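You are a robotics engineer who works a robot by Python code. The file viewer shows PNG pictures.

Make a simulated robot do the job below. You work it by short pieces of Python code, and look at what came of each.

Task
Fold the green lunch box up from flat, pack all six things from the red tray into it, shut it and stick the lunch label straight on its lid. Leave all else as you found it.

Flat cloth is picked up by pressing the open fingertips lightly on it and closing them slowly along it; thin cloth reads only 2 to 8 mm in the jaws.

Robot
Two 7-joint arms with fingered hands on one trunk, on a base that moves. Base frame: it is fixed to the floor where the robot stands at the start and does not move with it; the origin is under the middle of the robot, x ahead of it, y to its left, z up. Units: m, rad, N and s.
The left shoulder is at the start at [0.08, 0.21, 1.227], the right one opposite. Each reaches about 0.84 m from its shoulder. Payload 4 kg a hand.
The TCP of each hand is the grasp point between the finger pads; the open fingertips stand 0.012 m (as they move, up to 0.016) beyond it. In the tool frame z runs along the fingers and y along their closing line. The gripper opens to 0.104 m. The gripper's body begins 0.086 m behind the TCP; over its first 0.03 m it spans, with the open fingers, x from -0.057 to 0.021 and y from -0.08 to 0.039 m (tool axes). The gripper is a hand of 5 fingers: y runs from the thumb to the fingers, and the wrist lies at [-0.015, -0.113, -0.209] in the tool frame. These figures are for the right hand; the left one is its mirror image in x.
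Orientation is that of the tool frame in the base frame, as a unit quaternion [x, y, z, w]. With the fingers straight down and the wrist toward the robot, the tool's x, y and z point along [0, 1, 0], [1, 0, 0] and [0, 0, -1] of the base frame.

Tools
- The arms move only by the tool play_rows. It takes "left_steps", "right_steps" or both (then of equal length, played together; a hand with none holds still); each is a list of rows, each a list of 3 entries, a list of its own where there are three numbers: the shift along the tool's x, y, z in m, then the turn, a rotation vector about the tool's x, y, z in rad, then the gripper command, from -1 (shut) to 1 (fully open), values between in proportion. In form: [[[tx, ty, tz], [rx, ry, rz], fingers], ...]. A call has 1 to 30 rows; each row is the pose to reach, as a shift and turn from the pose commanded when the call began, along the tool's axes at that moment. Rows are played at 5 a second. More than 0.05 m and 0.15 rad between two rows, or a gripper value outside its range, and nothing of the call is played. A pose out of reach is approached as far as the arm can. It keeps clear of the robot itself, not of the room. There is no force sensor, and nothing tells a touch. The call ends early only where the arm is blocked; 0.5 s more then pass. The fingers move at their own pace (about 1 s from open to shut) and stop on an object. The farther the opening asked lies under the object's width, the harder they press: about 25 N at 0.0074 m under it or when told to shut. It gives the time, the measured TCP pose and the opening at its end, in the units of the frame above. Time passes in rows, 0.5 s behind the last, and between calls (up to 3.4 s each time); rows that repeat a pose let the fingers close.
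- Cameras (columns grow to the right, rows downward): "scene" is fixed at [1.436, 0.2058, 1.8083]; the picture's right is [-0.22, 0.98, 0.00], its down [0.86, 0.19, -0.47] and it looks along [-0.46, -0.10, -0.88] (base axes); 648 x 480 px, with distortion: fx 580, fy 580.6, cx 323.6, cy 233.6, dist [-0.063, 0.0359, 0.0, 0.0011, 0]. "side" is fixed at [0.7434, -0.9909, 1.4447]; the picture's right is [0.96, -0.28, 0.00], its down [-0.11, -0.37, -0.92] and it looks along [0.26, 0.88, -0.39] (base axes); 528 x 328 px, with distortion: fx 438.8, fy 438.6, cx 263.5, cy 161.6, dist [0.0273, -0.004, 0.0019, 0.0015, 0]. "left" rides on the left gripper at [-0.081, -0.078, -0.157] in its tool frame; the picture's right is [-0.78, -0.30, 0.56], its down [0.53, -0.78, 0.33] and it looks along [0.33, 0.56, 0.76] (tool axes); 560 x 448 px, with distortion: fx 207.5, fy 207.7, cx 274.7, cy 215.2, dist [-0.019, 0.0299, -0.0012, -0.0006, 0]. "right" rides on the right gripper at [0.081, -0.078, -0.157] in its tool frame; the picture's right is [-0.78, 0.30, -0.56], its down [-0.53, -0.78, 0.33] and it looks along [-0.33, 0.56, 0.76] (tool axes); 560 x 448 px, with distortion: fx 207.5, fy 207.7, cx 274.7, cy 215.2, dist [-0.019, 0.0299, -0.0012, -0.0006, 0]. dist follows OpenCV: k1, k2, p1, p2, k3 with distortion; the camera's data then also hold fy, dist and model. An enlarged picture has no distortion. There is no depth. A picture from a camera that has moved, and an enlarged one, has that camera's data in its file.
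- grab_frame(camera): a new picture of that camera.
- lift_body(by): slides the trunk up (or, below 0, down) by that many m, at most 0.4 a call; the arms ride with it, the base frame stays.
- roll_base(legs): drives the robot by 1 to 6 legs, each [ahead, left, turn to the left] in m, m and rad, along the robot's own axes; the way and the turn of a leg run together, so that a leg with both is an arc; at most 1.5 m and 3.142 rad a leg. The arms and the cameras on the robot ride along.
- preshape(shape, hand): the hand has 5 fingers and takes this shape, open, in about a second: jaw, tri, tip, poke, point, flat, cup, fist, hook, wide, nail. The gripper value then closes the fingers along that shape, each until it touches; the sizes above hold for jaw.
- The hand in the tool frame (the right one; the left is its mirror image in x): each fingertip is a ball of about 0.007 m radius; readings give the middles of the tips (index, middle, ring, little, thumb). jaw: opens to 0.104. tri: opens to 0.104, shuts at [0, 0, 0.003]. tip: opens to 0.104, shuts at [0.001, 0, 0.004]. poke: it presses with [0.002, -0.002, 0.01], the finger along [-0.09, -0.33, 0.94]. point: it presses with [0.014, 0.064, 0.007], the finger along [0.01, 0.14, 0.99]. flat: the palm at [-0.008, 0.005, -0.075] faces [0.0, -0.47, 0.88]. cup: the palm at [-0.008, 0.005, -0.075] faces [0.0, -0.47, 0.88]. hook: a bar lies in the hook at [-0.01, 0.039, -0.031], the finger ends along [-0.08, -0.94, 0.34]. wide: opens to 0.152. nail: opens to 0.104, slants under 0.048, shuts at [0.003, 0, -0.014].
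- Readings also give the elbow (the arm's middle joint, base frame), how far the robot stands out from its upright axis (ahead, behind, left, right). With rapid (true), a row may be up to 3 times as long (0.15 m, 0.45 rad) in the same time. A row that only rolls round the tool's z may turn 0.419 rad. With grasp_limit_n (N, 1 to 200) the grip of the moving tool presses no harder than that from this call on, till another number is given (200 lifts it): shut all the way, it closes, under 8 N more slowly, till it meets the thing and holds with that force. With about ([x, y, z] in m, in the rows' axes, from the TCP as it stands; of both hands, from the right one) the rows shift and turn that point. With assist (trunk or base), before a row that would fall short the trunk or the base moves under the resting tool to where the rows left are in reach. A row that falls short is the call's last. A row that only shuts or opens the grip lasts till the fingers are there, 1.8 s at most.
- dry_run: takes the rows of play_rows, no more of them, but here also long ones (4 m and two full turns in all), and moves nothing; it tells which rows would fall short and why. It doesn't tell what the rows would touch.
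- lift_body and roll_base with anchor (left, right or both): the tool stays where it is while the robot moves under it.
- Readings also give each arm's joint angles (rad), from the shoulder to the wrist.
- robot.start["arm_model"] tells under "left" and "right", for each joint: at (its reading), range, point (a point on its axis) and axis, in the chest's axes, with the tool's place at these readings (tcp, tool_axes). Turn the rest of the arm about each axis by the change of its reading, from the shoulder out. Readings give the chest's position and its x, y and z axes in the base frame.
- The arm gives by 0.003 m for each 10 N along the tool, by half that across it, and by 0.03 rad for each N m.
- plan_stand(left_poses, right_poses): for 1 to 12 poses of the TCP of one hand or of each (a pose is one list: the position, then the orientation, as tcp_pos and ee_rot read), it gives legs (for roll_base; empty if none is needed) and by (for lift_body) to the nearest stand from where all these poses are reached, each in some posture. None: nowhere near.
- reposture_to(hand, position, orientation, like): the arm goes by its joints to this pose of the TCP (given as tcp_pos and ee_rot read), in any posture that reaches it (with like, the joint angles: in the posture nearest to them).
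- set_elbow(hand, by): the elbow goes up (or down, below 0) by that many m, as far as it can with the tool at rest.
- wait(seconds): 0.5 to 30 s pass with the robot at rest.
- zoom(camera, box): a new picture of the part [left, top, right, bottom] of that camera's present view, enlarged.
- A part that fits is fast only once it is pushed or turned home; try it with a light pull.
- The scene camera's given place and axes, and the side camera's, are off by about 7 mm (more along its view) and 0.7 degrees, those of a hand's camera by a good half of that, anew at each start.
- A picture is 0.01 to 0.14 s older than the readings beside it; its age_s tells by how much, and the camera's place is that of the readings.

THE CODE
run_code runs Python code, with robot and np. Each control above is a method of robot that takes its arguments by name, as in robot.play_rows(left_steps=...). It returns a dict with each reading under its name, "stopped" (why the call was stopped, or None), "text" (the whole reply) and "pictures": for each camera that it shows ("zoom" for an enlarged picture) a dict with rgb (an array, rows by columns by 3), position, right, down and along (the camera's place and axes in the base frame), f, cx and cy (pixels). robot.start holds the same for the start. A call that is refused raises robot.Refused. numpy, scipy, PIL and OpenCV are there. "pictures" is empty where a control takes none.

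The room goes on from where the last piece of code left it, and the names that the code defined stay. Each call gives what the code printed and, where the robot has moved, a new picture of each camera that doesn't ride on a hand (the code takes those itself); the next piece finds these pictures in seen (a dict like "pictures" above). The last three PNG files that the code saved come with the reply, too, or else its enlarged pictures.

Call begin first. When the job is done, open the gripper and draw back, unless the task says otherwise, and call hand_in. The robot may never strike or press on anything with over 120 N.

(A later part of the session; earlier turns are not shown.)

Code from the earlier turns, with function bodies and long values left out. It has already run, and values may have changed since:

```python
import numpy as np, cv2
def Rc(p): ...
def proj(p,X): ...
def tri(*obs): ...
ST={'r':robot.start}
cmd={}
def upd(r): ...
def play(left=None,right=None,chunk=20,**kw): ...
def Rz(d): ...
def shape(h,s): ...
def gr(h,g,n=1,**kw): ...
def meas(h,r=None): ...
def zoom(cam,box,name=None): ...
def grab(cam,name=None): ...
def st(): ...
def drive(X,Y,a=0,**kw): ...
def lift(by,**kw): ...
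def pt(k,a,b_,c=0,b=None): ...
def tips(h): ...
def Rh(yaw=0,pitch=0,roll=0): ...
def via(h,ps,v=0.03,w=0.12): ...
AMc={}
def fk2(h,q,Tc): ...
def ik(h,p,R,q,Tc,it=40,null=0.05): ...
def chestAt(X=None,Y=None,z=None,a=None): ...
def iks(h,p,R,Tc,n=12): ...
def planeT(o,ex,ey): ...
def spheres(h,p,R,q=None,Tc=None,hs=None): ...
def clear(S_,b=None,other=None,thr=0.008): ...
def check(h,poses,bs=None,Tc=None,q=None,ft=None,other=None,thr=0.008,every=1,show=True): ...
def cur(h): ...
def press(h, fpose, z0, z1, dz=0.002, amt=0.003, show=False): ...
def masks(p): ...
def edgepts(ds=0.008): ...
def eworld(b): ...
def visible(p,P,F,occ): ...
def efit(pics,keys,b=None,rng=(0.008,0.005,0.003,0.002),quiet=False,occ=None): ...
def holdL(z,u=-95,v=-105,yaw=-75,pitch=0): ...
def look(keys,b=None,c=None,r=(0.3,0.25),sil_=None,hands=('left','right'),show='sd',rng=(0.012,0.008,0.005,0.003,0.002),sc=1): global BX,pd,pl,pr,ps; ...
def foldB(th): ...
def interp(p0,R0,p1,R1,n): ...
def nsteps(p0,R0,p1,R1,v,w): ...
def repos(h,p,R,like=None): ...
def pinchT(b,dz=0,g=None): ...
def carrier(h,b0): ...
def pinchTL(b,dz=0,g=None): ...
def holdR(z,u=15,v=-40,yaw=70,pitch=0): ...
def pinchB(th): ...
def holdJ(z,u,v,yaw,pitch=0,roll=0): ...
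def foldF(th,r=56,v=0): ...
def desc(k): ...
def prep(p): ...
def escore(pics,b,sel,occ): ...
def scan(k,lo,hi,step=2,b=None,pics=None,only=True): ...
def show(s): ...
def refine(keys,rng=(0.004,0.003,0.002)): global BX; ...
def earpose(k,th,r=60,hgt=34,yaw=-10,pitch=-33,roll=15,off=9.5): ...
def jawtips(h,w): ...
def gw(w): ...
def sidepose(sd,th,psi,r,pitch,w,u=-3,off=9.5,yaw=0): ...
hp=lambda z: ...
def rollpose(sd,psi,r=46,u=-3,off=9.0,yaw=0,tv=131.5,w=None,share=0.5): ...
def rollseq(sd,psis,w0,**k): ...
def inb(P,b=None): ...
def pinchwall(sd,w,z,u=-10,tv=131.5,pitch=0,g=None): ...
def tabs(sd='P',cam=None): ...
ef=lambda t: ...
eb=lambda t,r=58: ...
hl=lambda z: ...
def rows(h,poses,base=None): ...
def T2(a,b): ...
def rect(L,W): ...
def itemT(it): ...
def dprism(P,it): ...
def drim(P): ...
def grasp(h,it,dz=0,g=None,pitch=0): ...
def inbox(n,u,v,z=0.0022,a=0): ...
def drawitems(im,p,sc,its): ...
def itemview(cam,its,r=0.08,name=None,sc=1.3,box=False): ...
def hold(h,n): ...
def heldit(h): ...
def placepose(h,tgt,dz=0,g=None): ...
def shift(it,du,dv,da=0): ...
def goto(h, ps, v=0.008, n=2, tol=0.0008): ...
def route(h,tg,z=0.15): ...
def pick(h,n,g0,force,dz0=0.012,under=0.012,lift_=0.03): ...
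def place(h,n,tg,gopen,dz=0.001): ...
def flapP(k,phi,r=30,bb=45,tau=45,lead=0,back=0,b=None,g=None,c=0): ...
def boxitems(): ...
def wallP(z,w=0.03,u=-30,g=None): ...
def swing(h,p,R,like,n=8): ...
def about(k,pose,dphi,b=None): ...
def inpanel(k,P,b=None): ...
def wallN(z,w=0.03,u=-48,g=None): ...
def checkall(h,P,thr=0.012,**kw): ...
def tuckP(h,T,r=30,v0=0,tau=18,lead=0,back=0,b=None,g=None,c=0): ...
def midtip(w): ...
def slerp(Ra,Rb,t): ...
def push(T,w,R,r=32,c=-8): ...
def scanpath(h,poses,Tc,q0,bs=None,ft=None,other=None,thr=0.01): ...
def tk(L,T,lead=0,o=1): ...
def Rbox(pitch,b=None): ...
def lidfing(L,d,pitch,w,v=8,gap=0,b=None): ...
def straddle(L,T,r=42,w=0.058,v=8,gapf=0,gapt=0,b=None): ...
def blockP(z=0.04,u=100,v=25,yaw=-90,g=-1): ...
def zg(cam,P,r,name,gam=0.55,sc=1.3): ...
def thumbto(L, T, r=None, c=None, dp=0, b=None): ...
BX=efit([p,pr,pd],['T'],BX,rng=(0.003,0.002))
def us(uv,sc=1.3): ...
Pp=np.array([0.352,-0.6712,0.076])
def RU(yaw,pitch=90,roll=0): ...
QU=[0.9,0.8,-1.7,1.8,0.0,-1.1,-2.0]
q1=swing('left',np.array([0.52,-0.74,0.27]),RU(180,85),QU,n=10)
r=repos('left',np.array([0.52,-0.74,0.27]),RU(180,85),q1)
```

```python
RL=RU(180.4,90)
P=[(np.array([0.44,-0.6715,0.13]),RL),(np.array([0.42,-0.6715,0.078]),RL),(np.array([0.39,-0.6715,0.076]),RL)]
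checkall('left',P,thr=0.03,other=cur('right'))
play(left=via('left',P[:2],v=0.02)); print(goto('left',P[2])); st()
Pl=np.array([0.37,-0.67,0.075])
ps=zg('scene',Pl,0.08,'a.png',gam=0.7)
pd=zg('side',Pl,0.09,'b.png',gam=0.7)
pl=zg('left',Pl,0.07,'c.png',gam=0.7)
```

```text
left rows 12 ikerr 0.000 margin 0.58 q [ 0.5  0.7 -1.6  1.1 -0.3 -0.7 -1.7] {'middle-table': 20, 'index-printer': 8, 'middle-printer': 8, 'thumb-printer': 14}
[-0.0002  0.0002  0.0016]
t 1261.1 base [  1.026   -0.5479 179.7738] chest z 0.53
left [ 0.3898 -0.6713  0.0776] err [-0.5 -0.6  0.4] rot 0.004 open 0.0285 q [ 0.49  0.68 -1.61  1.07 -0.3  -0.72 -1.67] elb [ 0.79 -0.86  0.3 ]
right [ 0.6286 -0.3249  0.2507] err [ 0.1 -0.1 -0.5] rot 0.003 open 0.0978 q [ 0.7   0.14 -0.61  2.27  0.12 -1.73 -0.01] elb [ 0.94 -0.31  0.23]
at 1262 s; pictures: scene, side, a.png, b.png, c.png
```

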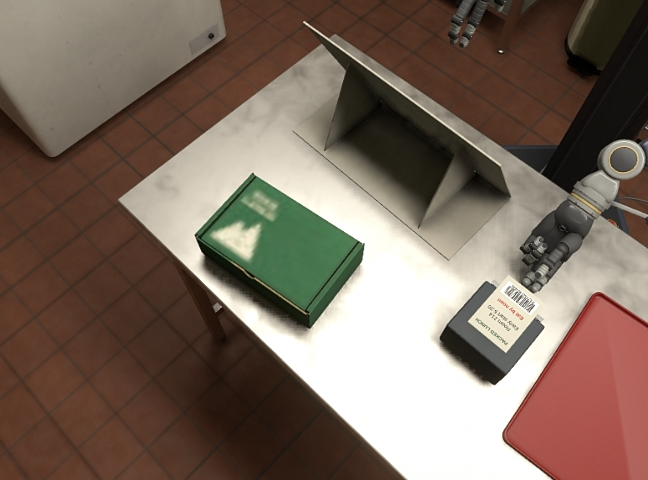

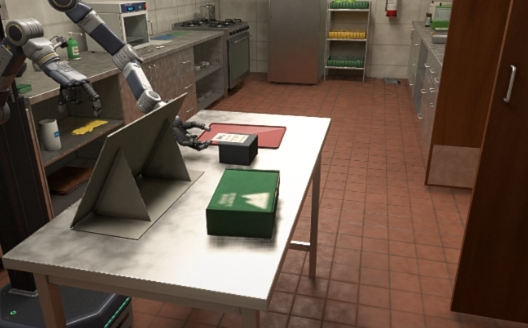

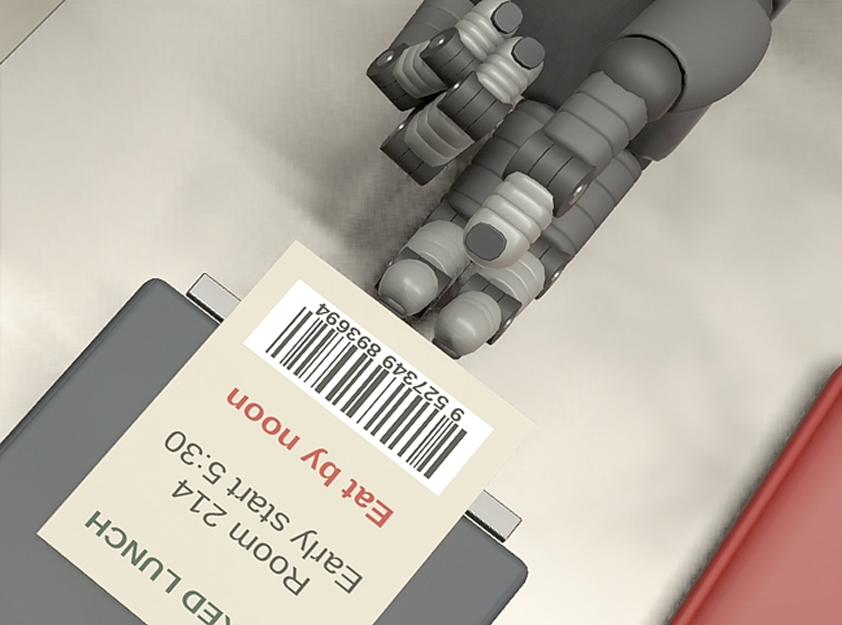

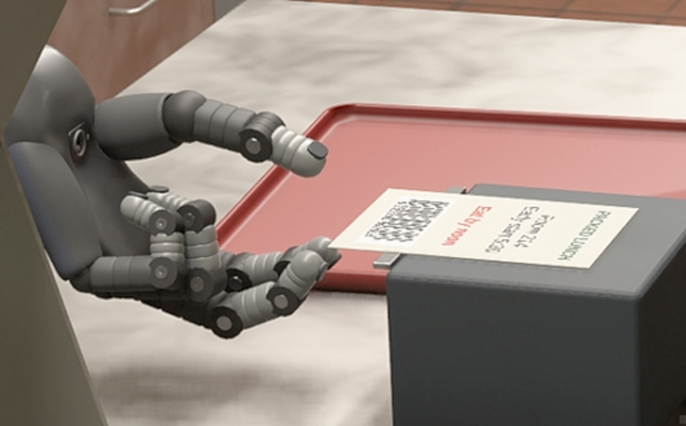

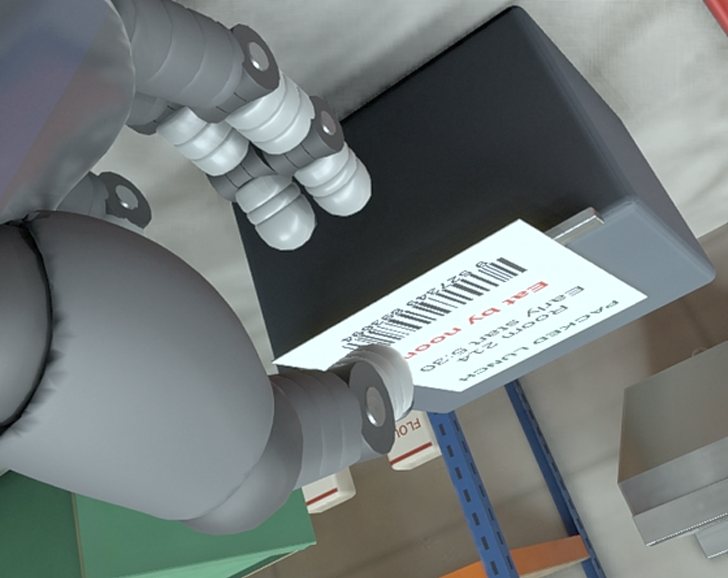

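```python
print('D',tri((ps,us((297,240))),(pd,us((330,246)))),tri((ps,us((297,240))),(pl,us((272,362)))))
print('C',tri((ps,us((537,425))),(pd,us((388,188)))),tri((ps,us((537,425))),(pl,us((523,219)))))
print('B',tri((pd,us((638,208))),(pl,us((647,296)))))
T=tips('left'); print(np.round(T,4))
for p in (ps,pd,pl): print(np.round(np.array([proj(p,t) for t in np.array(T)[[0,1,4]]]).reshape(3,2)*1.3,0).tolist())
```

```text
D (array([ 0.3643, -0.634 ,  0.075 ]), [0.0003, 0.0003]) (array([ 0.3636, -0.6342,  0.0765]), [0.0003, 0.0003])
C (array([ 0.365 , -0.7094,  0.075 ]), [0.0003, 0.0003]) (array([ 0.3637, -0.7101,  0.0765]), [0.0008, 0.0008])
B (array([ 0.2514, -0.7105,  0.0757]), [0.0008, 0.0008])
[[ 0.3858 -0.6801  0.0552]
 [ 0.3859 -0.6626  0.0555]
 [ 0.4449 -0.6454  0.0848]
 [ 0.4513 -0.6349  0.0853]
 [ 0.3873 -0.6712  0.1002]]
[[463.0, 327.0], [410.0, 285.0], [494.0, 234.0]]
[[322.0, 249.0], [308.0, 262.0], [306.0, 157.0]]
[[337.0, 184.0], [281.0, 222.0], [366.0, 383.0]]
at 1262 s; pictures: none, as the robot has not moved
```

```python
Pp=np.array([0.3555,-0.672,0.0757])
print(goto('left',(Pp,RL),v=0.008,n=3,tol=0.0005))
print(gr('left',gw(0.010),3)); st()
Pl=np.array([0.355,-0.67,0.075])
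ps=zg('scene',Pl,0.08,'a.png',gam=0.7)
pd=zg('side',Pl,0.08,'b.png',gam=0.7)
pl=zg('left',Pl,0.06,'c.png',gam=0.7)
```

```text
[ 0.0002  0.0001 -0.    ]
(0.0109, [[-0.0092, 0.0123, 0.004], [0.0088, 0.0121, 0.0039], [0.025, -0.0066, -0.0552], [0.0371, -0.0081, -0.0609], [0.0002, -0.0128, 0.003]])
t 1268.7 base [  1.026   -0.5479 179.7738] chest z 0.53
left [ 0.3557 -0.672   0.0756] err [-0.5  0.4 -0.7] rot 0.006 open 0.0109 q [ 0.37  0.74 -1.55  0.92 -0.24 -0.65 -1.66] elb [ 0.77 -0.85  0.31]
right [ 0.6287 -0.325   0.2507] err [ 0.1 -0.2 -0.5] rot 0.0 open 0.0978 q [ 0.7   0.14 -0.61  2.27  0.12 -1.73 -0.01] elb [ 0.94 -0.31  0.23]
at 1270 s; pictures: scene, side, a.png, b.png, c.png
```

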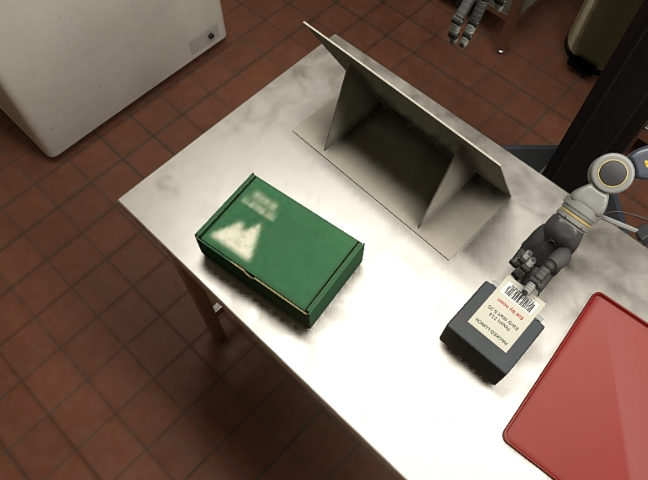

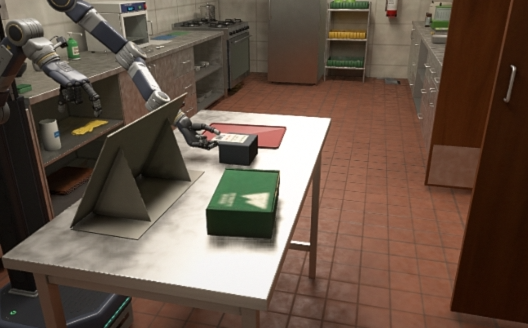

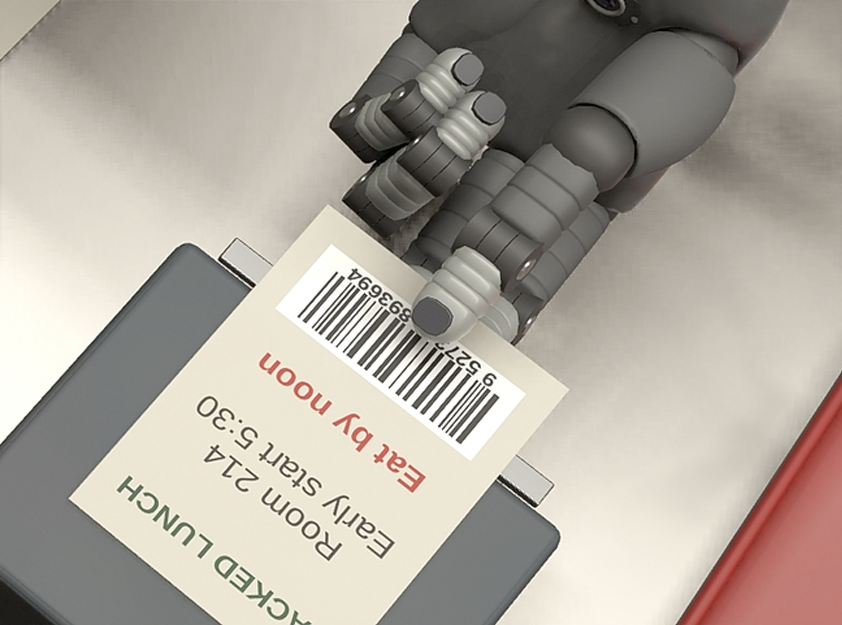

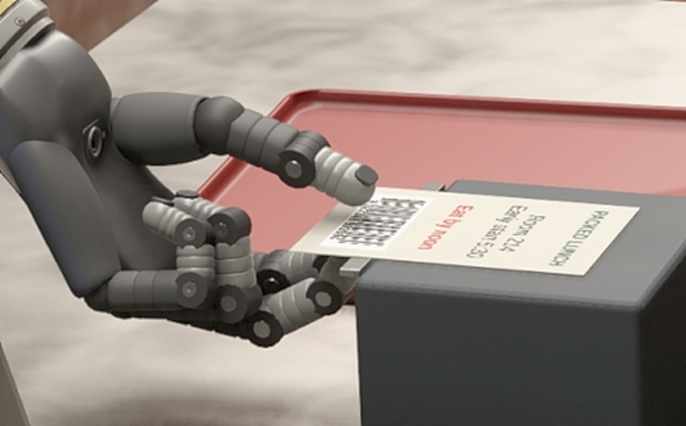

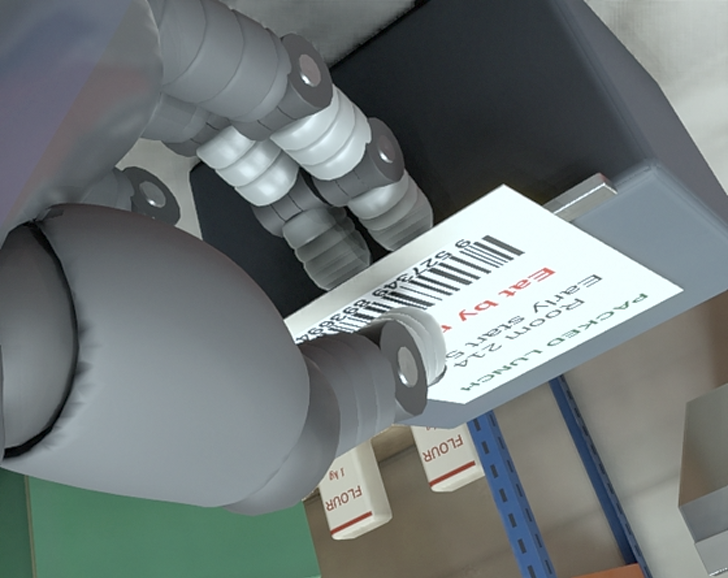

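```python
print(gr('left',-1,5,grasp_limit_n=7)); st()
ps=zg('scene',Pl,0.08,'a.png',gam=0.7)
pd=zg('side',Pl,0.08,'b.png',gam=0.7)
pl=zg('left',Pl,0.06,'c.png',gam=0.7)
```

```text
(0.0001, [[-0.0087, 0.0062, 0.0039], [0.0095, 0.0057, 0.0023], [0.0238, -0.0067, -0.0618], [0.0358, -0.008, -0.0685], [-0.0006, -0.0053, 0.0018]])
t 1273.6 base [  1.026   -0.5479 179.7738] chest z 0.53
left [ 0.3557 -0.672   0.0756] err [-0.5  0.4 -0.7] rot 0.004 open 0.0001 q [ 0.37  0.74 -1.55  0.92 -0.24 -0.65 -1.66] elb [ 0.77 -0.85  0.31]
right [ 0.6287 -0.325   0.2507] err [ 0.1 -0.2 -0.5] rot 0.0 open 0.0978 q [ 0.7   0.14 -0.61  2.27  0.12 -1.73 -0.01] elb [ 0.94 -0.31  0.23]
at 1275 s; pictures: scene, side, a.png, b.png, c.png
```

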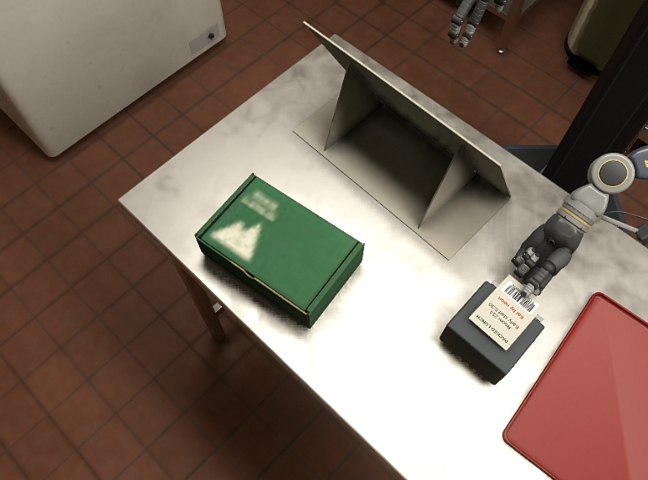

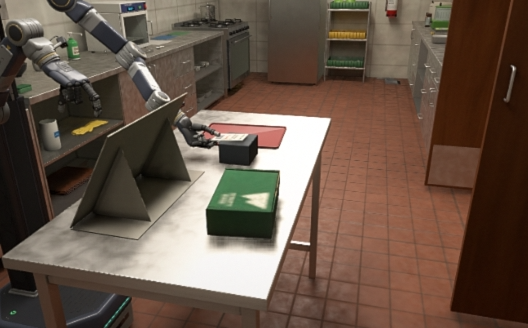

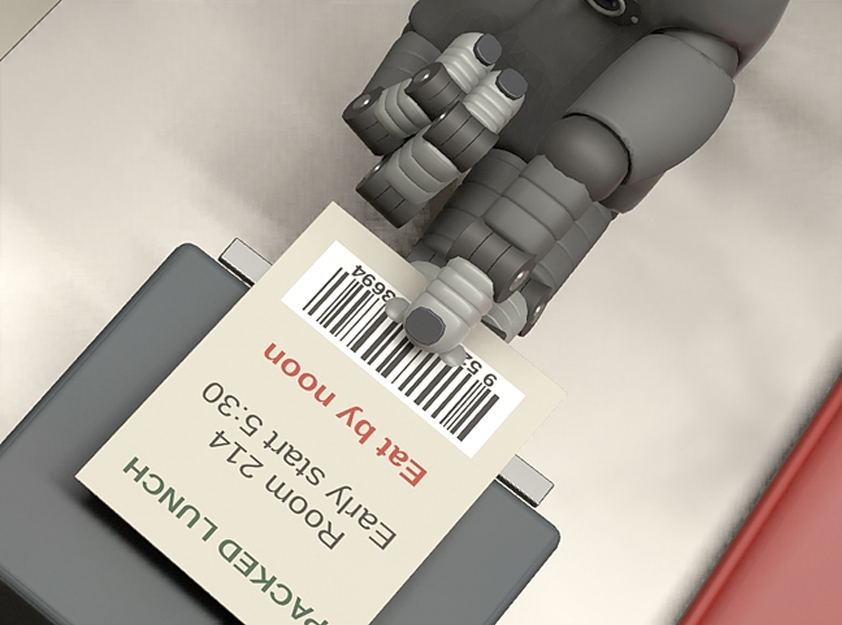

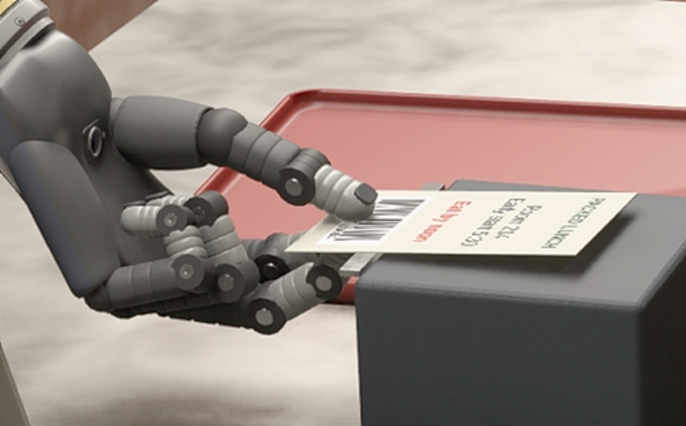

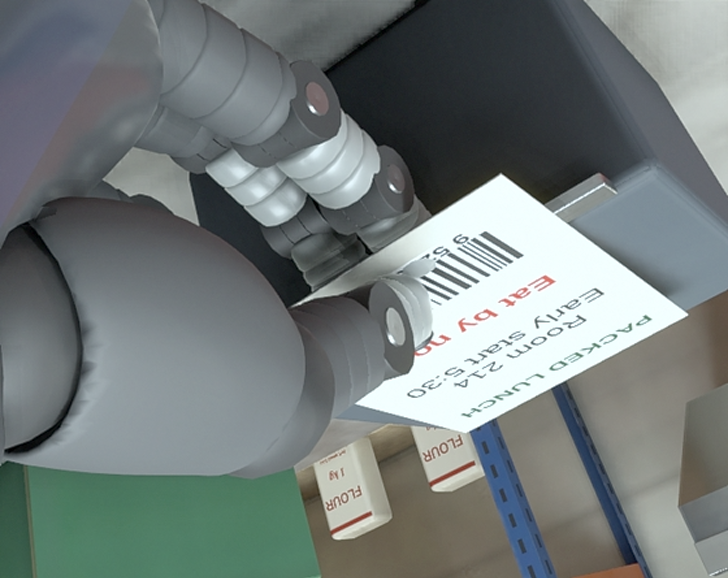

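```python
play(left=via('left',[(cmd['left'][0]+[0.004,0,0.012],RL),(cmd['left'][0]+[0.02,0,0.045],RL)],v=0.006)); st()
print(ST['r']['left_fingertips'])
Pl=meas('left')[0]+[-0.04,0,0]
ps=zg('scene',Pl,0.10,'a.png',gam=0.7)
pd=zg('side',Pl,0.10,'b.png',gam=0.7)
pl=zg('left',Pl,0.07,'c.png',gam=0.7)
```

```text
t 1279.2 base [  1.026   -0.5479 179.7738] chest z 0.53
left [ 0.3768 -0.6734  0.1203] err [ 0.6 -1.  -1. ] rot 0.004 open 0.0001 q [ 0.52  0.75 -1.61  1.18 -0.17 -0.79 -1.78] elb [ 0.78 -0.87  0.31]
right [ 0.6287 -0.325   0.2507] err [ 0.1 -0.2 -0.5] rot 0.002 open 0.0978 q [ 0.7   0.14 -0.61  2.27  0.12 -1.73 -0.01] elb [ 0.94 -0.31  0.23]
[[-0.0087, 0.0062, 0.0039], [0.0089, 0.006, 0.0039], [0.025, -0.0038, -0.0651], [0.0363, -0.0049, -0.0694], [-0.0006, -0.0053, 0.0018]]
at 1280 s; pictures: scene, side, a.png, b.png, c.png
```

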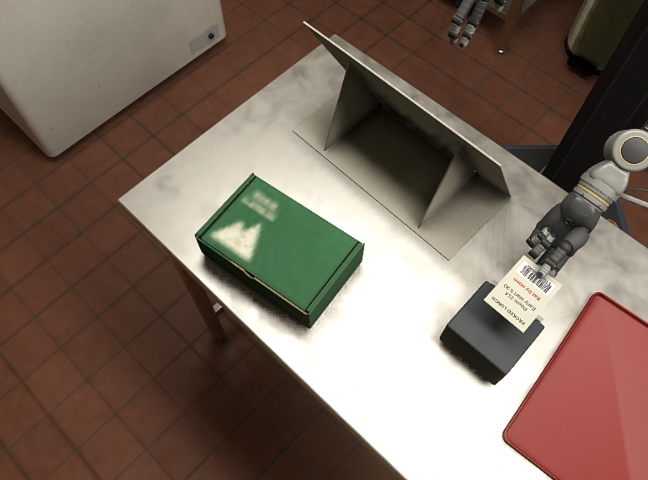

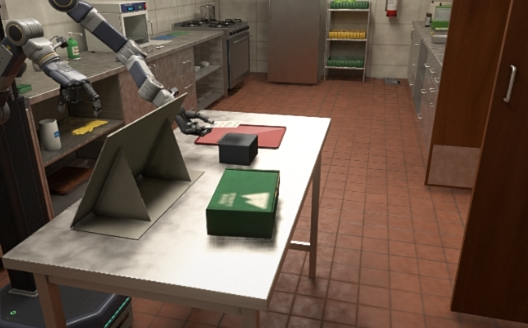

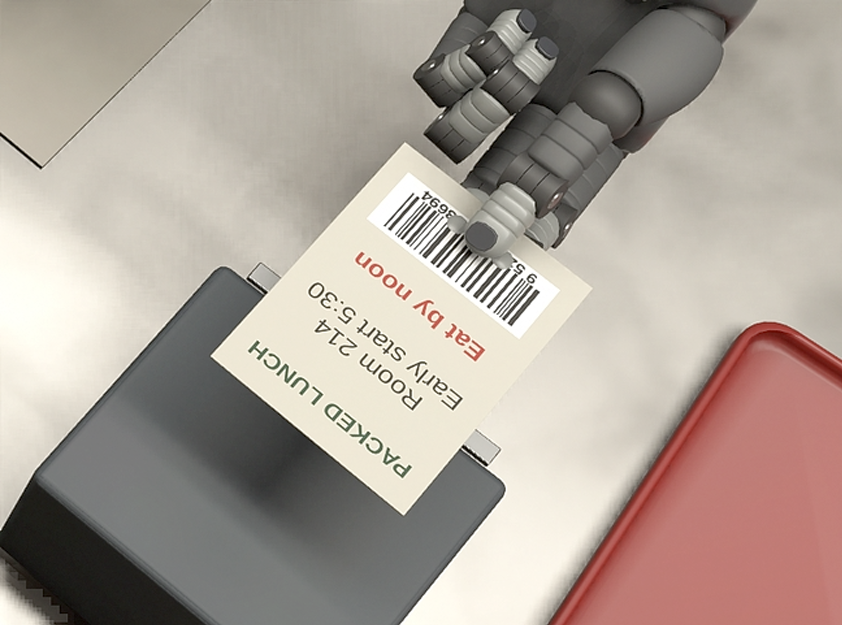

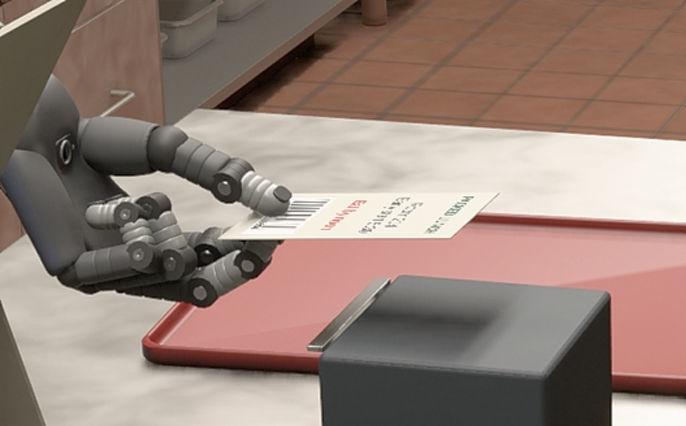

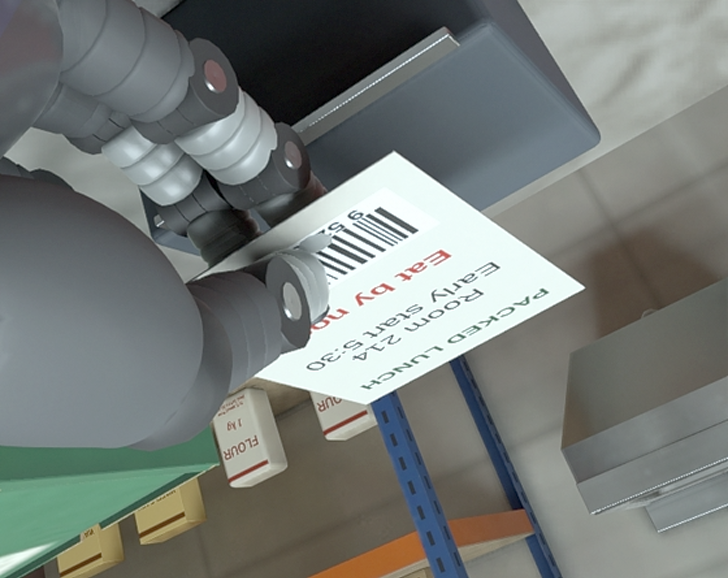

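```python
o={'D':[(ps,us((406,143))),(pd,us((219,239)))],'C':[(ps,us((592,288))),(pl,us((394,151)))],
   'B':[(ps,us((405,515))),(pd,us((499,193))),(pl,us((584,288)))],'A':[(ps,us((211,356))),(pd,us((451,239))),(pl,us((368,403)))]}
pm,Rm=meas('left'); LT={}
for k,v in o.items():
    X,res=tri(*v); LT[k]=Rm.T@(X-pm); print(k,np.round(X,4),res,np.round(LT[k]*1000,1))
lab0=(pl,LT.copy())
```

```text
D [ 0.3865 -0.6343  0.1185] [0.0002, 0.0002] [ 39.    1.9 -10.1]
C [ 0.3857 -0.7093  0.1176] [0.0, 0.0] [-36.1   2.6  -8.5]
B [ 0.2729 -0.7091  0.1267] [0.0003, 0.0006, 0.0006] [-34.6  -6.3 104.3]
A [ 0.2728 -0.6335  0.1282] [0.0002, 0.0007, 0.0007] [ 41.   -7.6 103.6]
at 1280 s; pictures: none, as the robot has not moved
```

```python
P=[(np.array([0.44,-0.68,0.19]),RL),(np.array([0.55,-0.69,0.23]),RL)]
checkall('left',P,thr=0.03,other=cur('right'))
play(left=via('left',P,v=0.015)); lift(0.06); st(); print(ST['r']['stands out'],ST['r']['left_fingertips'])
Pl=meas('left')[0]+[-0.04,0,0]
pl=zg('left',Pl,0.07,'c.png',gam=0.7)
def labpts(h='left'):
    pm,Rm=meas(h); return np.array([pm+Rm@LT[k] for k in 'ABCD'])
print(np.round(proj(pl,labpts())*1.3))
```

```text
left rows 11 ikerr 0.000 margin 0.48 q [ 1.1  0.7 -2.1  2.  -0.2 -1.3 -1.8] {'middle-printer': 29}
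t 1287.1 base [  1.026   -0.5479 179.7738] chest z 0.59
left [ 0.5513 -0.6914  0.288 ] err [0. 0. 0.] rot 0.0 open 0.0001 q [ 1.13  0.72 -2.1   2.05 -0.27 -1.28 -1.87] elb [ 0.88 -0.95  0.37]
right [ 0.6287 -0.3258  0.3103] err [0. 0. 0.] rot 0.0 open 0.0978 q [ 0.73  0.14 -0.63  2.26  0.13 -1.72 -0.01] elb [ 0.94 -0.31  0.29]
[0.494, 0.27, 0.477, 0.298] [[-0.0094, 0.005, 0.0043], [0.0089, 0.006, 0.0039], [0.025, -0.0038, -0.0651], [0.0363, -0.0049, -0.0694], [-0.0007, -0.0058, 0.0034]]
[[371. 402.]
 [588. 285.]
 [393. 148.]
 [106. 330.]]
at 1287 s; pictures: scene, side, c.png
```

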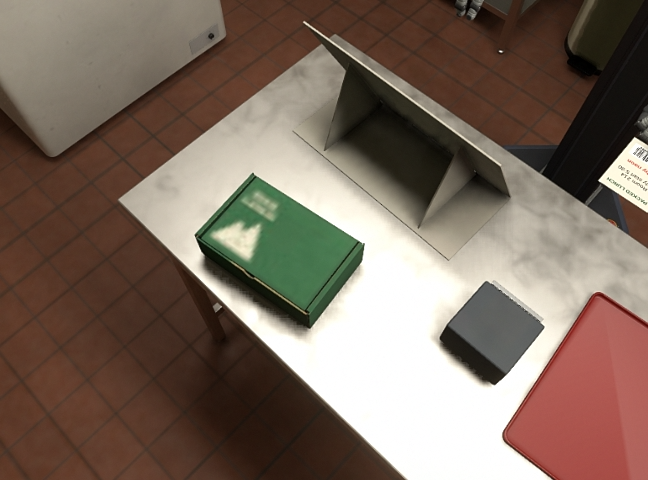

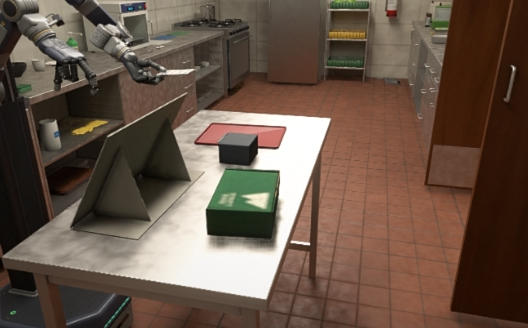

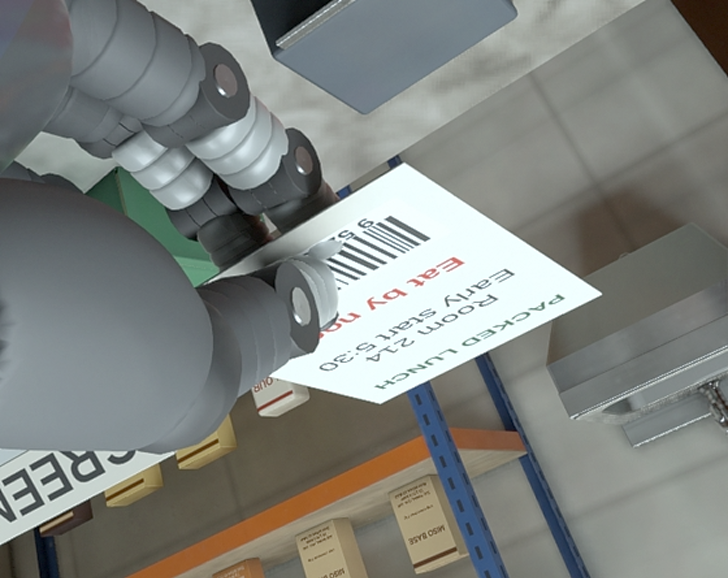

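```python
def lzoom(name=None,gam=0.7):
    p=zoom('left',[215,160,385,296]) if False else zg('left',meas('left')[0]+meas('left')[1]@np.array([0,0,0.04]),0.07,name or 'tmp_.png',gam=gam)
    return p
p0=lzoom('a.png'); print(ST['r']['left_fingertips'])
upd(robot.wait(seconds=10)); print(ST['r']['left_fingertips'])
p1=lzoom('b.png')
print(np.round(proj(p0,labpts())*1.3),np.round(proj(p1,labpts())*1.3))
```

```text
[[-0.0094, 0.005, 0.0043], [0.0089, 0.006, 0.0039], [0.025, -0.0038, -0.0651], [0.0363, -0.0049, -0.0694], [-0.0007, -0.0058, 0.0034]]
[[-0.0094, 0.005, 0.0043], [0.0089, 0.006, 0.0039], [0.025, -0.0038, -0.0651], [0.0363, -0.0049, -0.0694], [-0.0007, -0.0058, 0.0034]]
[[367. 413.]
 [583. 298.]
 [393. 164.]
 [105. 343.]] [[367. 405.]
 [583. 289.]
 [393. 155.]
 [105. 334.]]
at 1300 s; pictures: scene, side, a.png, b.png
```

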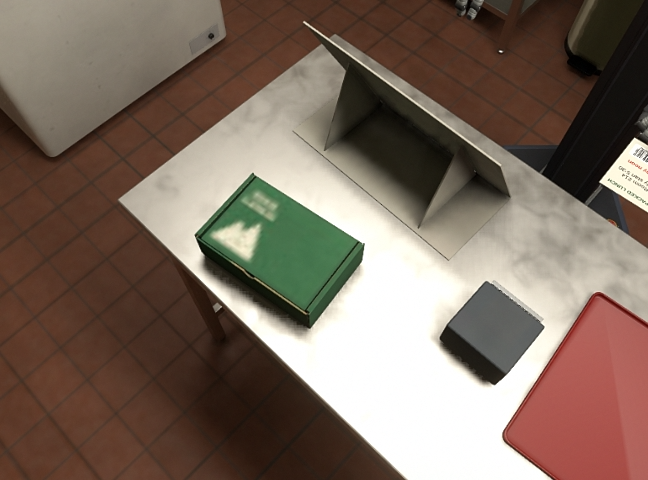

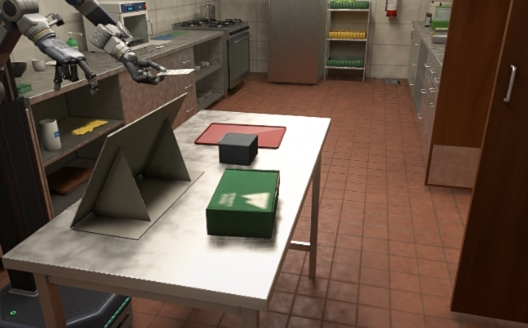

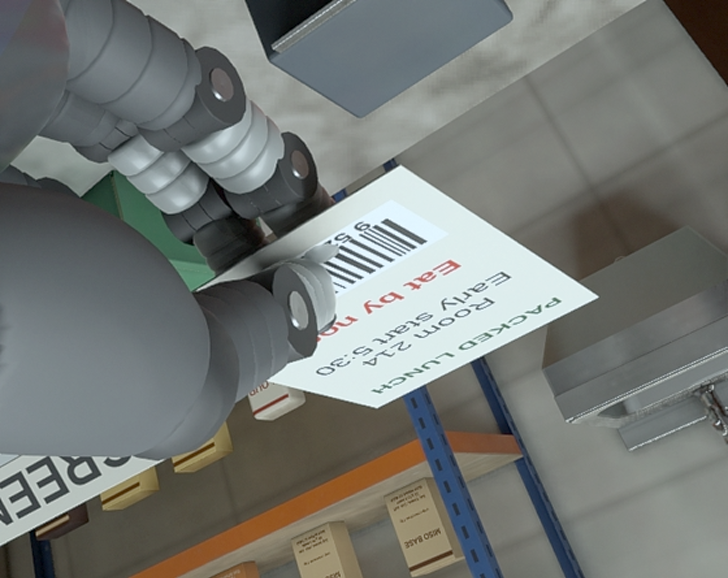

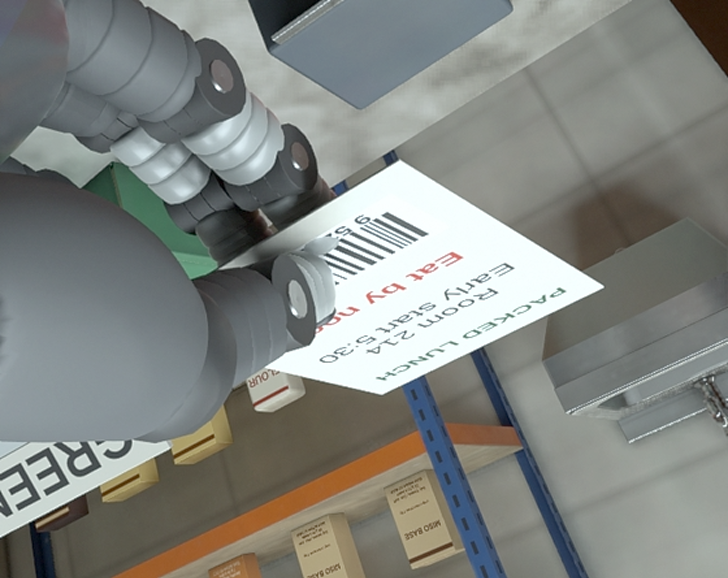

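```python
from scipy.optimize import least_squares
from scipy.spatial.transform import Rotation as Rot_
LW,LL=0.0757,0.1138
LM={'A':np.array([LW/2,0,LL]),'B':np.array([-LW/2,0,LL]),'C':np.array([-LW/2,0,0]),'D':np.array([LW/2,0,0])}
def labT(x): return Rot_.from_rotvec(x[3:]).as_matrix(),x[:3]
def toolof(p):
    # tool pose that goes with this hand picture
    Rcam=Rc(p); R=Rcam.T@CAMR; return p['position']-R@CAMP,R
pm,Rm=meas('left'); CAMR=Rc(p1)@Rm; CAMP=Rm.T@(p1['position']-pm); print(CAMP)
def labfit(obs,x0=None,wp=3000):
    def f(x):
        R,t=labT(x); r=[]
        for p,d in obs:
            pm,Rm=toolof(p) if np.linalg.norm(p['position']-meas('left')[0])<0.7 and not d.get('fixed') else meas('left')
            for k,uv in d.items():
                if k=='fixed': continue
                r+=list(proj(p,pm+Rm@(t+R@LM[k]))[0]*1.3-np.array(uv))
        r.append(wp*(R[:,1]@(np.array([0,0.0003,0.003])-t)))
        return r
    s=least_squares(f,np.array([0.001,0.002,-0.009,0.08,0.01,0]) if x0 is None else x0); x=s.x
    print('end mid',np.round(x[:3]*1000,1),'noseup,yaw,roll',np.round(np.degrees(x[3:]),1),'res',np.round(np.abs(s.fun).max(),1)); return x
labfit([(lab0[0],dict(A=(368,403),B=(584,288),C=(394,151)))])
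labfit([(pl,dict(A=(381,403),B=(601,293),C=(403,162)))])
labfit([(p0,dict(A=(377,408),B=(598,297),C=(400,165)))])
LX=labfit([(p1,dict(A=(383,395),B=(604,286),C=(400,159)))])
```

```text
[-0.0811 -0.0703 -0.1492]
end mid [ 0.   1.5 -9.3] noseup,yaw,roll [ 4.5  0.6 -1.1] res 1.0
end mid [ 0.5  1.3 -9.3] noseup,yaw,roll [ 4.5 -0.5  0.6] res 0.2
end mid [ 0.2  1.3 -9.5] noseup,yaw,roll [ 4.6 -0.4  0.5] res 0.2
end mid [ 0.4  1.2 -9. ] noseup,yaw,roll [ 4.4 -1.4  1.2] res 0.1
at 1300 s; pictures: none, as the robot has not moved
```

```python
r=drive(1.10,-0.548,180); print(r['stopped'])
r=drive(1.10,0.30,180); print(r['stopped'])
r=drive(0.94,0.46,180); print(r['stopped'])
st(); p1=lzoom('a.png'); print(ST['r']['left_fingertips']); print(np.round(proj(p1,labpts())*1.3))
pr=grab('right','b.png')
```

```text
base [   1.1054   -0.5457 -179.7678] [0.49, 0.27, 0.475, 0.301]
None
base [  1.1019   0.304  179.9457] [0.494, 0.27, 0.477, 0.3]
None
base [  0.9389   0.4571 179.6592] [0.494, 0.27, 0.474, 0.302]
None
t 1311.2 base [  0.9389   0.4571 179.6592] chest z 0.59
left [0.4615 0.3143 0.2904] err [0. 0. 0.] rot 0.0 open 0.0001 q [ 1.13  0.72 -2.1   2.05 -0.26 -1.27 -1.87] elb [0.79 0.06 0.37]
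right [0.5391 0.6807 0.3098] err [0. 0. 0.] rot 0.0 open 0.0978 q [ 0.72  0.14 -0.64  2.26  0.12 -1.73 -0.  ] elb [0.85 0.69 0.29]
[[-0.0094, 0.005, 0.0043], [0.0096, 0.0049, 0.0035], [0.025, -0.0038, -0.0651], [0.0363, -0.0049, -0.0694], [-0.0014, -0.006, 0.0027]]
[[365. 405.]
 [580. 291.]
 [391. 160.]
 [106. 337.]]
at 1312 s; pictures: scene, side, a.png, b.png
```

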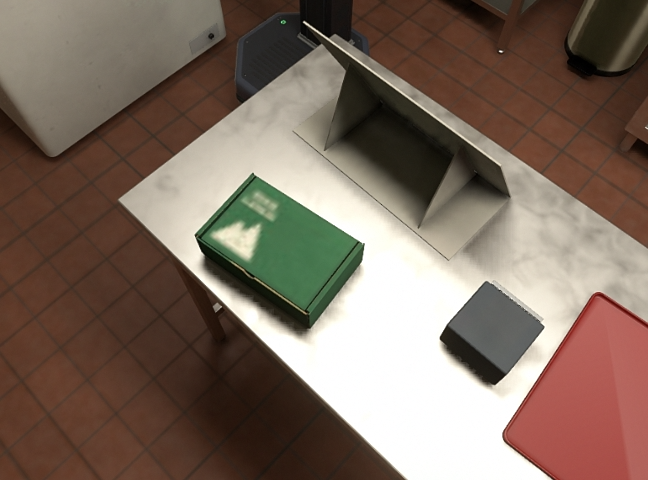

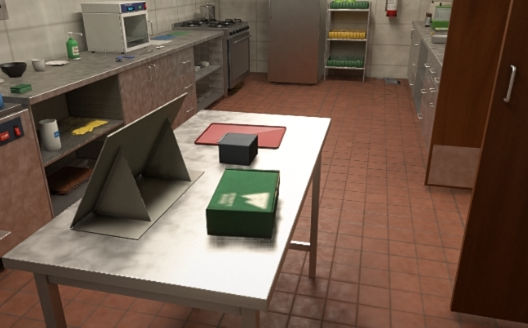

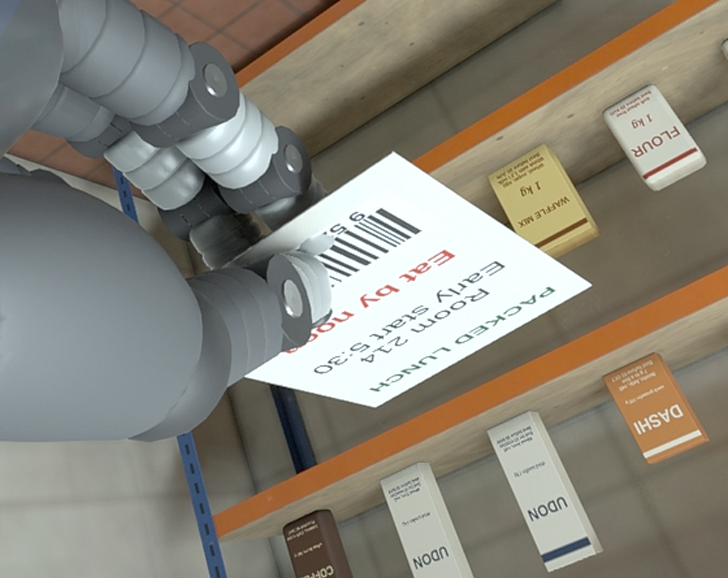

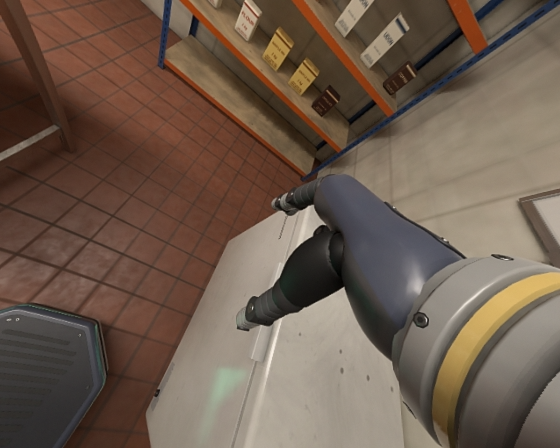

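```python
labfit([(p1,dict(A=(376,407),B=(592,285),C=(393,151)))])
r=drive(0.94,0.46,-90); print(r['stopped'])
r=drive(0.94,0.46,0); print(r['stopped'])
if not r['stopped']:
    r=drive(0.3,0.47,0); print(r['stopped'])
if not r['stopped']:
    r=drive(-0.40,0.47,0); print(r['stopped'])
st(); p1=lzoom('a.png'); print(ST['r']['left_fingertips'])
```

```text
end mid [ 0.3  1.2 -8.4] noseup,yaw,roll [ 4.9 -0.4 -2.1] res 0.3
base [  0.9403   0.459  -89.4124] [0.494, 0.27, 0.475, 0.301]
None
base [0.9415 0.4643 0.1982] [0.494, 0.27, 0.476, 0.3]
None
base [ 0.3002  0.4709 -0.432 ] [0.493, 0.27, 0.476, 0.301]
None
base [-0.4046  0.4724 -0.8904] [0.492, 0.27, 0.476, 0.301]
None
t 1331.1 base [-0.4046  0.4724 -0.8904] chest z 0.59
left [0.076  0.6143 0.2897] err [0. 0. 0.] rot 0.0 open 0.0001 q [ 1.13  0.72 -2.1   2.05 -0.26 -1.27 -1.87] elb [-0.25  0.88  0.37]
right [-0.0043  0.2477  0.31  ] err [0. 0. 0.] rot 0.0 open 0.0978 q [ 0.73  0.14 -0.63  2.26  0.12 -1.73 -0.  ] elb [-0.31  0.23  0.29]
[[-0.0094, 0.0052, 0.0046], [0.0096, 0.0049, 0.0035], [0.025, -0.0038, -0.0651], [0.0363, -0.0049, -0.0694], [-0.0016, -0.0064, 0.0037]]
at 1331 s; pictures: scene, side, a.png
```

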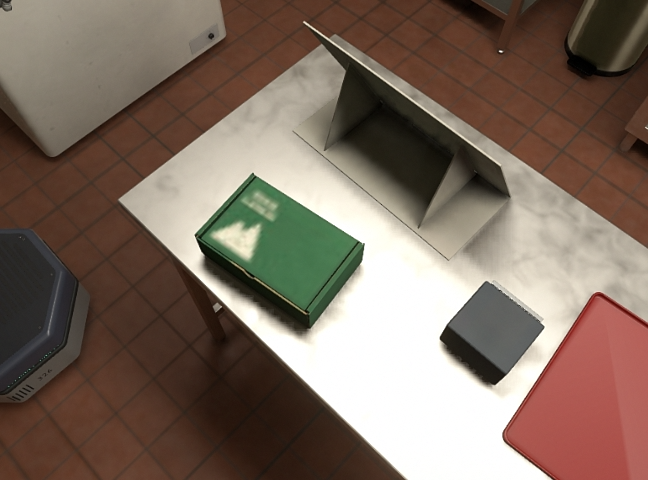

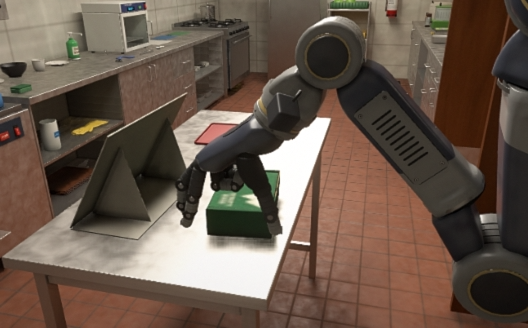

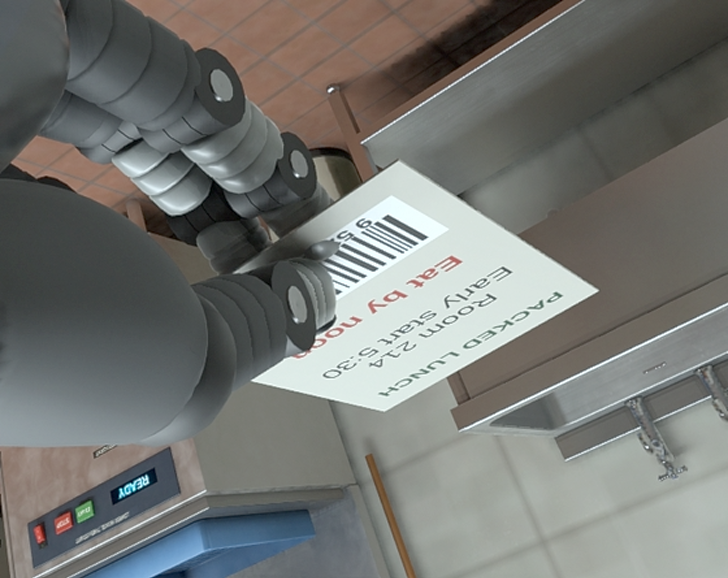

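```python
LX=labfit([(p1,dict(A=(386,411),B=(599,290),C=(398,159)))])
def bw(u,v,z,b=None):
    b=b or BX; return np.array([b['x'],b['y'],0])+Rz(BA(b))@np.array([u/1000,v/1000,0])+[0,0,z]
print(BX)
def BA(b=None):
    b=b or BX; return b['a']
print(bw(0,0,0),pt('base',0,0,0),bw(50,30,0),pt('base',50,30,0))
def labpose(u,v,z,th,x=None,dyaw=0,droll=0):
    R,t=labT(LX if x is None else x); Rl=RU(BA()+dyaw,90-th,droll); Rt=Rl@R.T
    return bw(u,v,z)-Rt@(t+R@np.array([0,0,LL])),Rt
pL,RLp=labpose(59,-17,0.0755,22); print(pL)
PK=np.array([0.002,-0.002,0.01])
for (X,Y,z,a) in [(-0.42,-0.45,0.59,0),(-0.48,-0.45,0.55,0),(-0.45,-0.50,0.55,8),(-0.42,-0.52,0.58,8),(-0.42,-0.40,0.58,0)]:
    Tc=chestAt(X,Y,z,a)
    q,e=ik('left',pL,RLp,np.array(ST['r']['left_joint angles']),Tc); rg=AMc['left'][3]
    print((X,Y,z,a),'L',np.round(q,1),round(e,3),'m',np.round(np.minimum(q-rg[:,0],rg[:,1]-q).min(),2),np.round(fk2('left',q,Tc)[2][3],2))
    for yaw,pit in [(60,10),(80,15),(100,15)]:
        Rr=Rh(yaw,pit); pr_=bw(48,-17,0.08)-Rr@PK
        q,e=ik('right',pr_,Rr,np.array(ST['r']['right_joint angles']),Tc)
        print('    R',yaw,pit,np.round(q,1),round(e,3),'m',np.round(np.minimum(q-rg[:,0],rg[:,1]-q).min(),2),np.round(fk2('right',q,Tc)[2][3],2))
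```

```text
end mid [ 0.3  1.2 -7.4] noseup,yaw,roll [ 4.9 -1.1 -2.1] res 0.0
{'x': 0.14344253455728745, 'y': -0.3065428098747727, 'a': 7.979149072341963, 'z': 0, 'rx': 0, 'ry': 0, 'F': 86.89628828673048, 'B': 90.27890519700529, 'FP': 90, 'FN': 90, 'BP': 90, 'BN': 90, 'OP': 90, 'ON': 90, 'SP': 88, 'SN': 88, 'IP': 91, 'IN': 91, 'L': 90.34267674244725, 'DP': 82.90022231592924, 'DN': 86.5295474251238, 'T': 87}
[ 0.1434 -0.3065  0.    ] [ 0.1434 -0.3065  0.001 ] [ 0.1888 -0.2699  0.    ] [ 0.1888 -0.2699  0.001 ]
[ 0.1068 -0.3287  0.1158]
(-0.42, -0.45, 0.59, 0) L [ 0.6  0.6 -1.6  1.4  0.2 -1.2 -2.1] 0.0 m 0.82 [-0.21 -0.13  0.34]
    R 60 10 [-0.4  1.  -0.6  0.1  1.5 -0.5 -1.4] 0.01 m 0.02 [-0.11 -0.58  0.42]
    R 80 15 [-0.3  1.  -0.5  0.1  1.6 -0.8 -1.8] 0.048 m 0.02 [-0.11 -0.59  0.42]
    R 100 15 [-0.3  1.1 -0.5  0.1  1.6 -1.  -2. ] 0.092 m 0.02 [-0.1  -0.58  0.43]
(-0.48, -0.45, 0.55, 0) L [ 0.4  0.8 -1.4  1.2  0.4 -1.2 -2.1] 0.0 m 0.8 [-0.22 -0.14  0.33]
    R 60 10 [-0.4  1.1 -0.5  0.1  1.4 -0.6 -1.3] 0.044 m 0.02 [-0.16 -0.57  0.4 ]
    R 80 15 [-0.3  1.1 -0.5  0.1  1.6 -0.8 -1.7] 0.08 m 0.02 [-0.15 -0.58  0.41]
    R 100 15 [-0.3  1.2 -0.5  0.1  1.5 -1.  -1.9] 0.125 m 0.02 [-0.14 -0.58  0.42]
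(-0.45, -0.5, 0.55, 8) L [ 0.4  0.8 -1.5  1.3  0.4 -1.2 -2.2] 0.0 m 0.79 [-0.24 -0.15  0.33]
    R 60 10 [-0.3  1.1 -0.6  0.1  1.4 -0.5 -1.2] 0.005 m 0.02 [-0.11 -0.59  0.39]
    R 80 15 [-0.3  1.1 -0.5  0.1  1.6 -0.8 -1.7] 0.041 m 0.02 [-0.1  -0.61  0.4 ]
    R 100 15 [-0.2  1.1 -0.5  0.1  1.5 -1.  -1.9] 0.087 m 0.02 [-0.1  -0.61  0.41]
(-0.42, -0.52, 0.58, 8) L [ 0.6  0.7 -1.6  1.3  0.3 -1.1 -2.2] 0.0 m 0.82 [-0.24 -0.15  0.36]
    R 60 10 [-0.4  1.  -0.6  0.1  1.5 -0.5 -1.2] 0.005 m 0.02 [-0.09 -0.6   0.41]
    R 80 15 [-0.3  1.  -0.5  0.1  1.6 -0.7 -1.7] 0.039 m 0.02 [-0.09 -0.62  0.41]
    R 100 15 [-0.3  1.1 -0.5  0.1  1.6 -1.  -1.9] 0.084 m 0.02 [-0.08 -0.62  0.43]
(-0.42, -0.4, 0.58, 0) L [ 0.3  0.6 -1.4  1.3  0.2 -1.3 -2. ] 0.0 m 0.75 [-0.2  -0.12  0.33]
    R 60 10 [-0.2  0.9 -0.8  0.3  1.5 -0.6 -1.2] 0.0 m 0.27 [-0.12 -0.58  0.39]
    R 80 15 [-0.2  1.  -0.5  0.1  1.6 -0.9 -1.8] 0.029 m 0.02 [-0.1  -0.56  0.41]
    R 100 15 [-0.2  1.1 -0.6  0.1  1.6 -1.1 -2. ] 0.075 m 0.02 [-0.09 -0.56  0.42]
at 1331 s; pictures: none, as the robot has not moved
```

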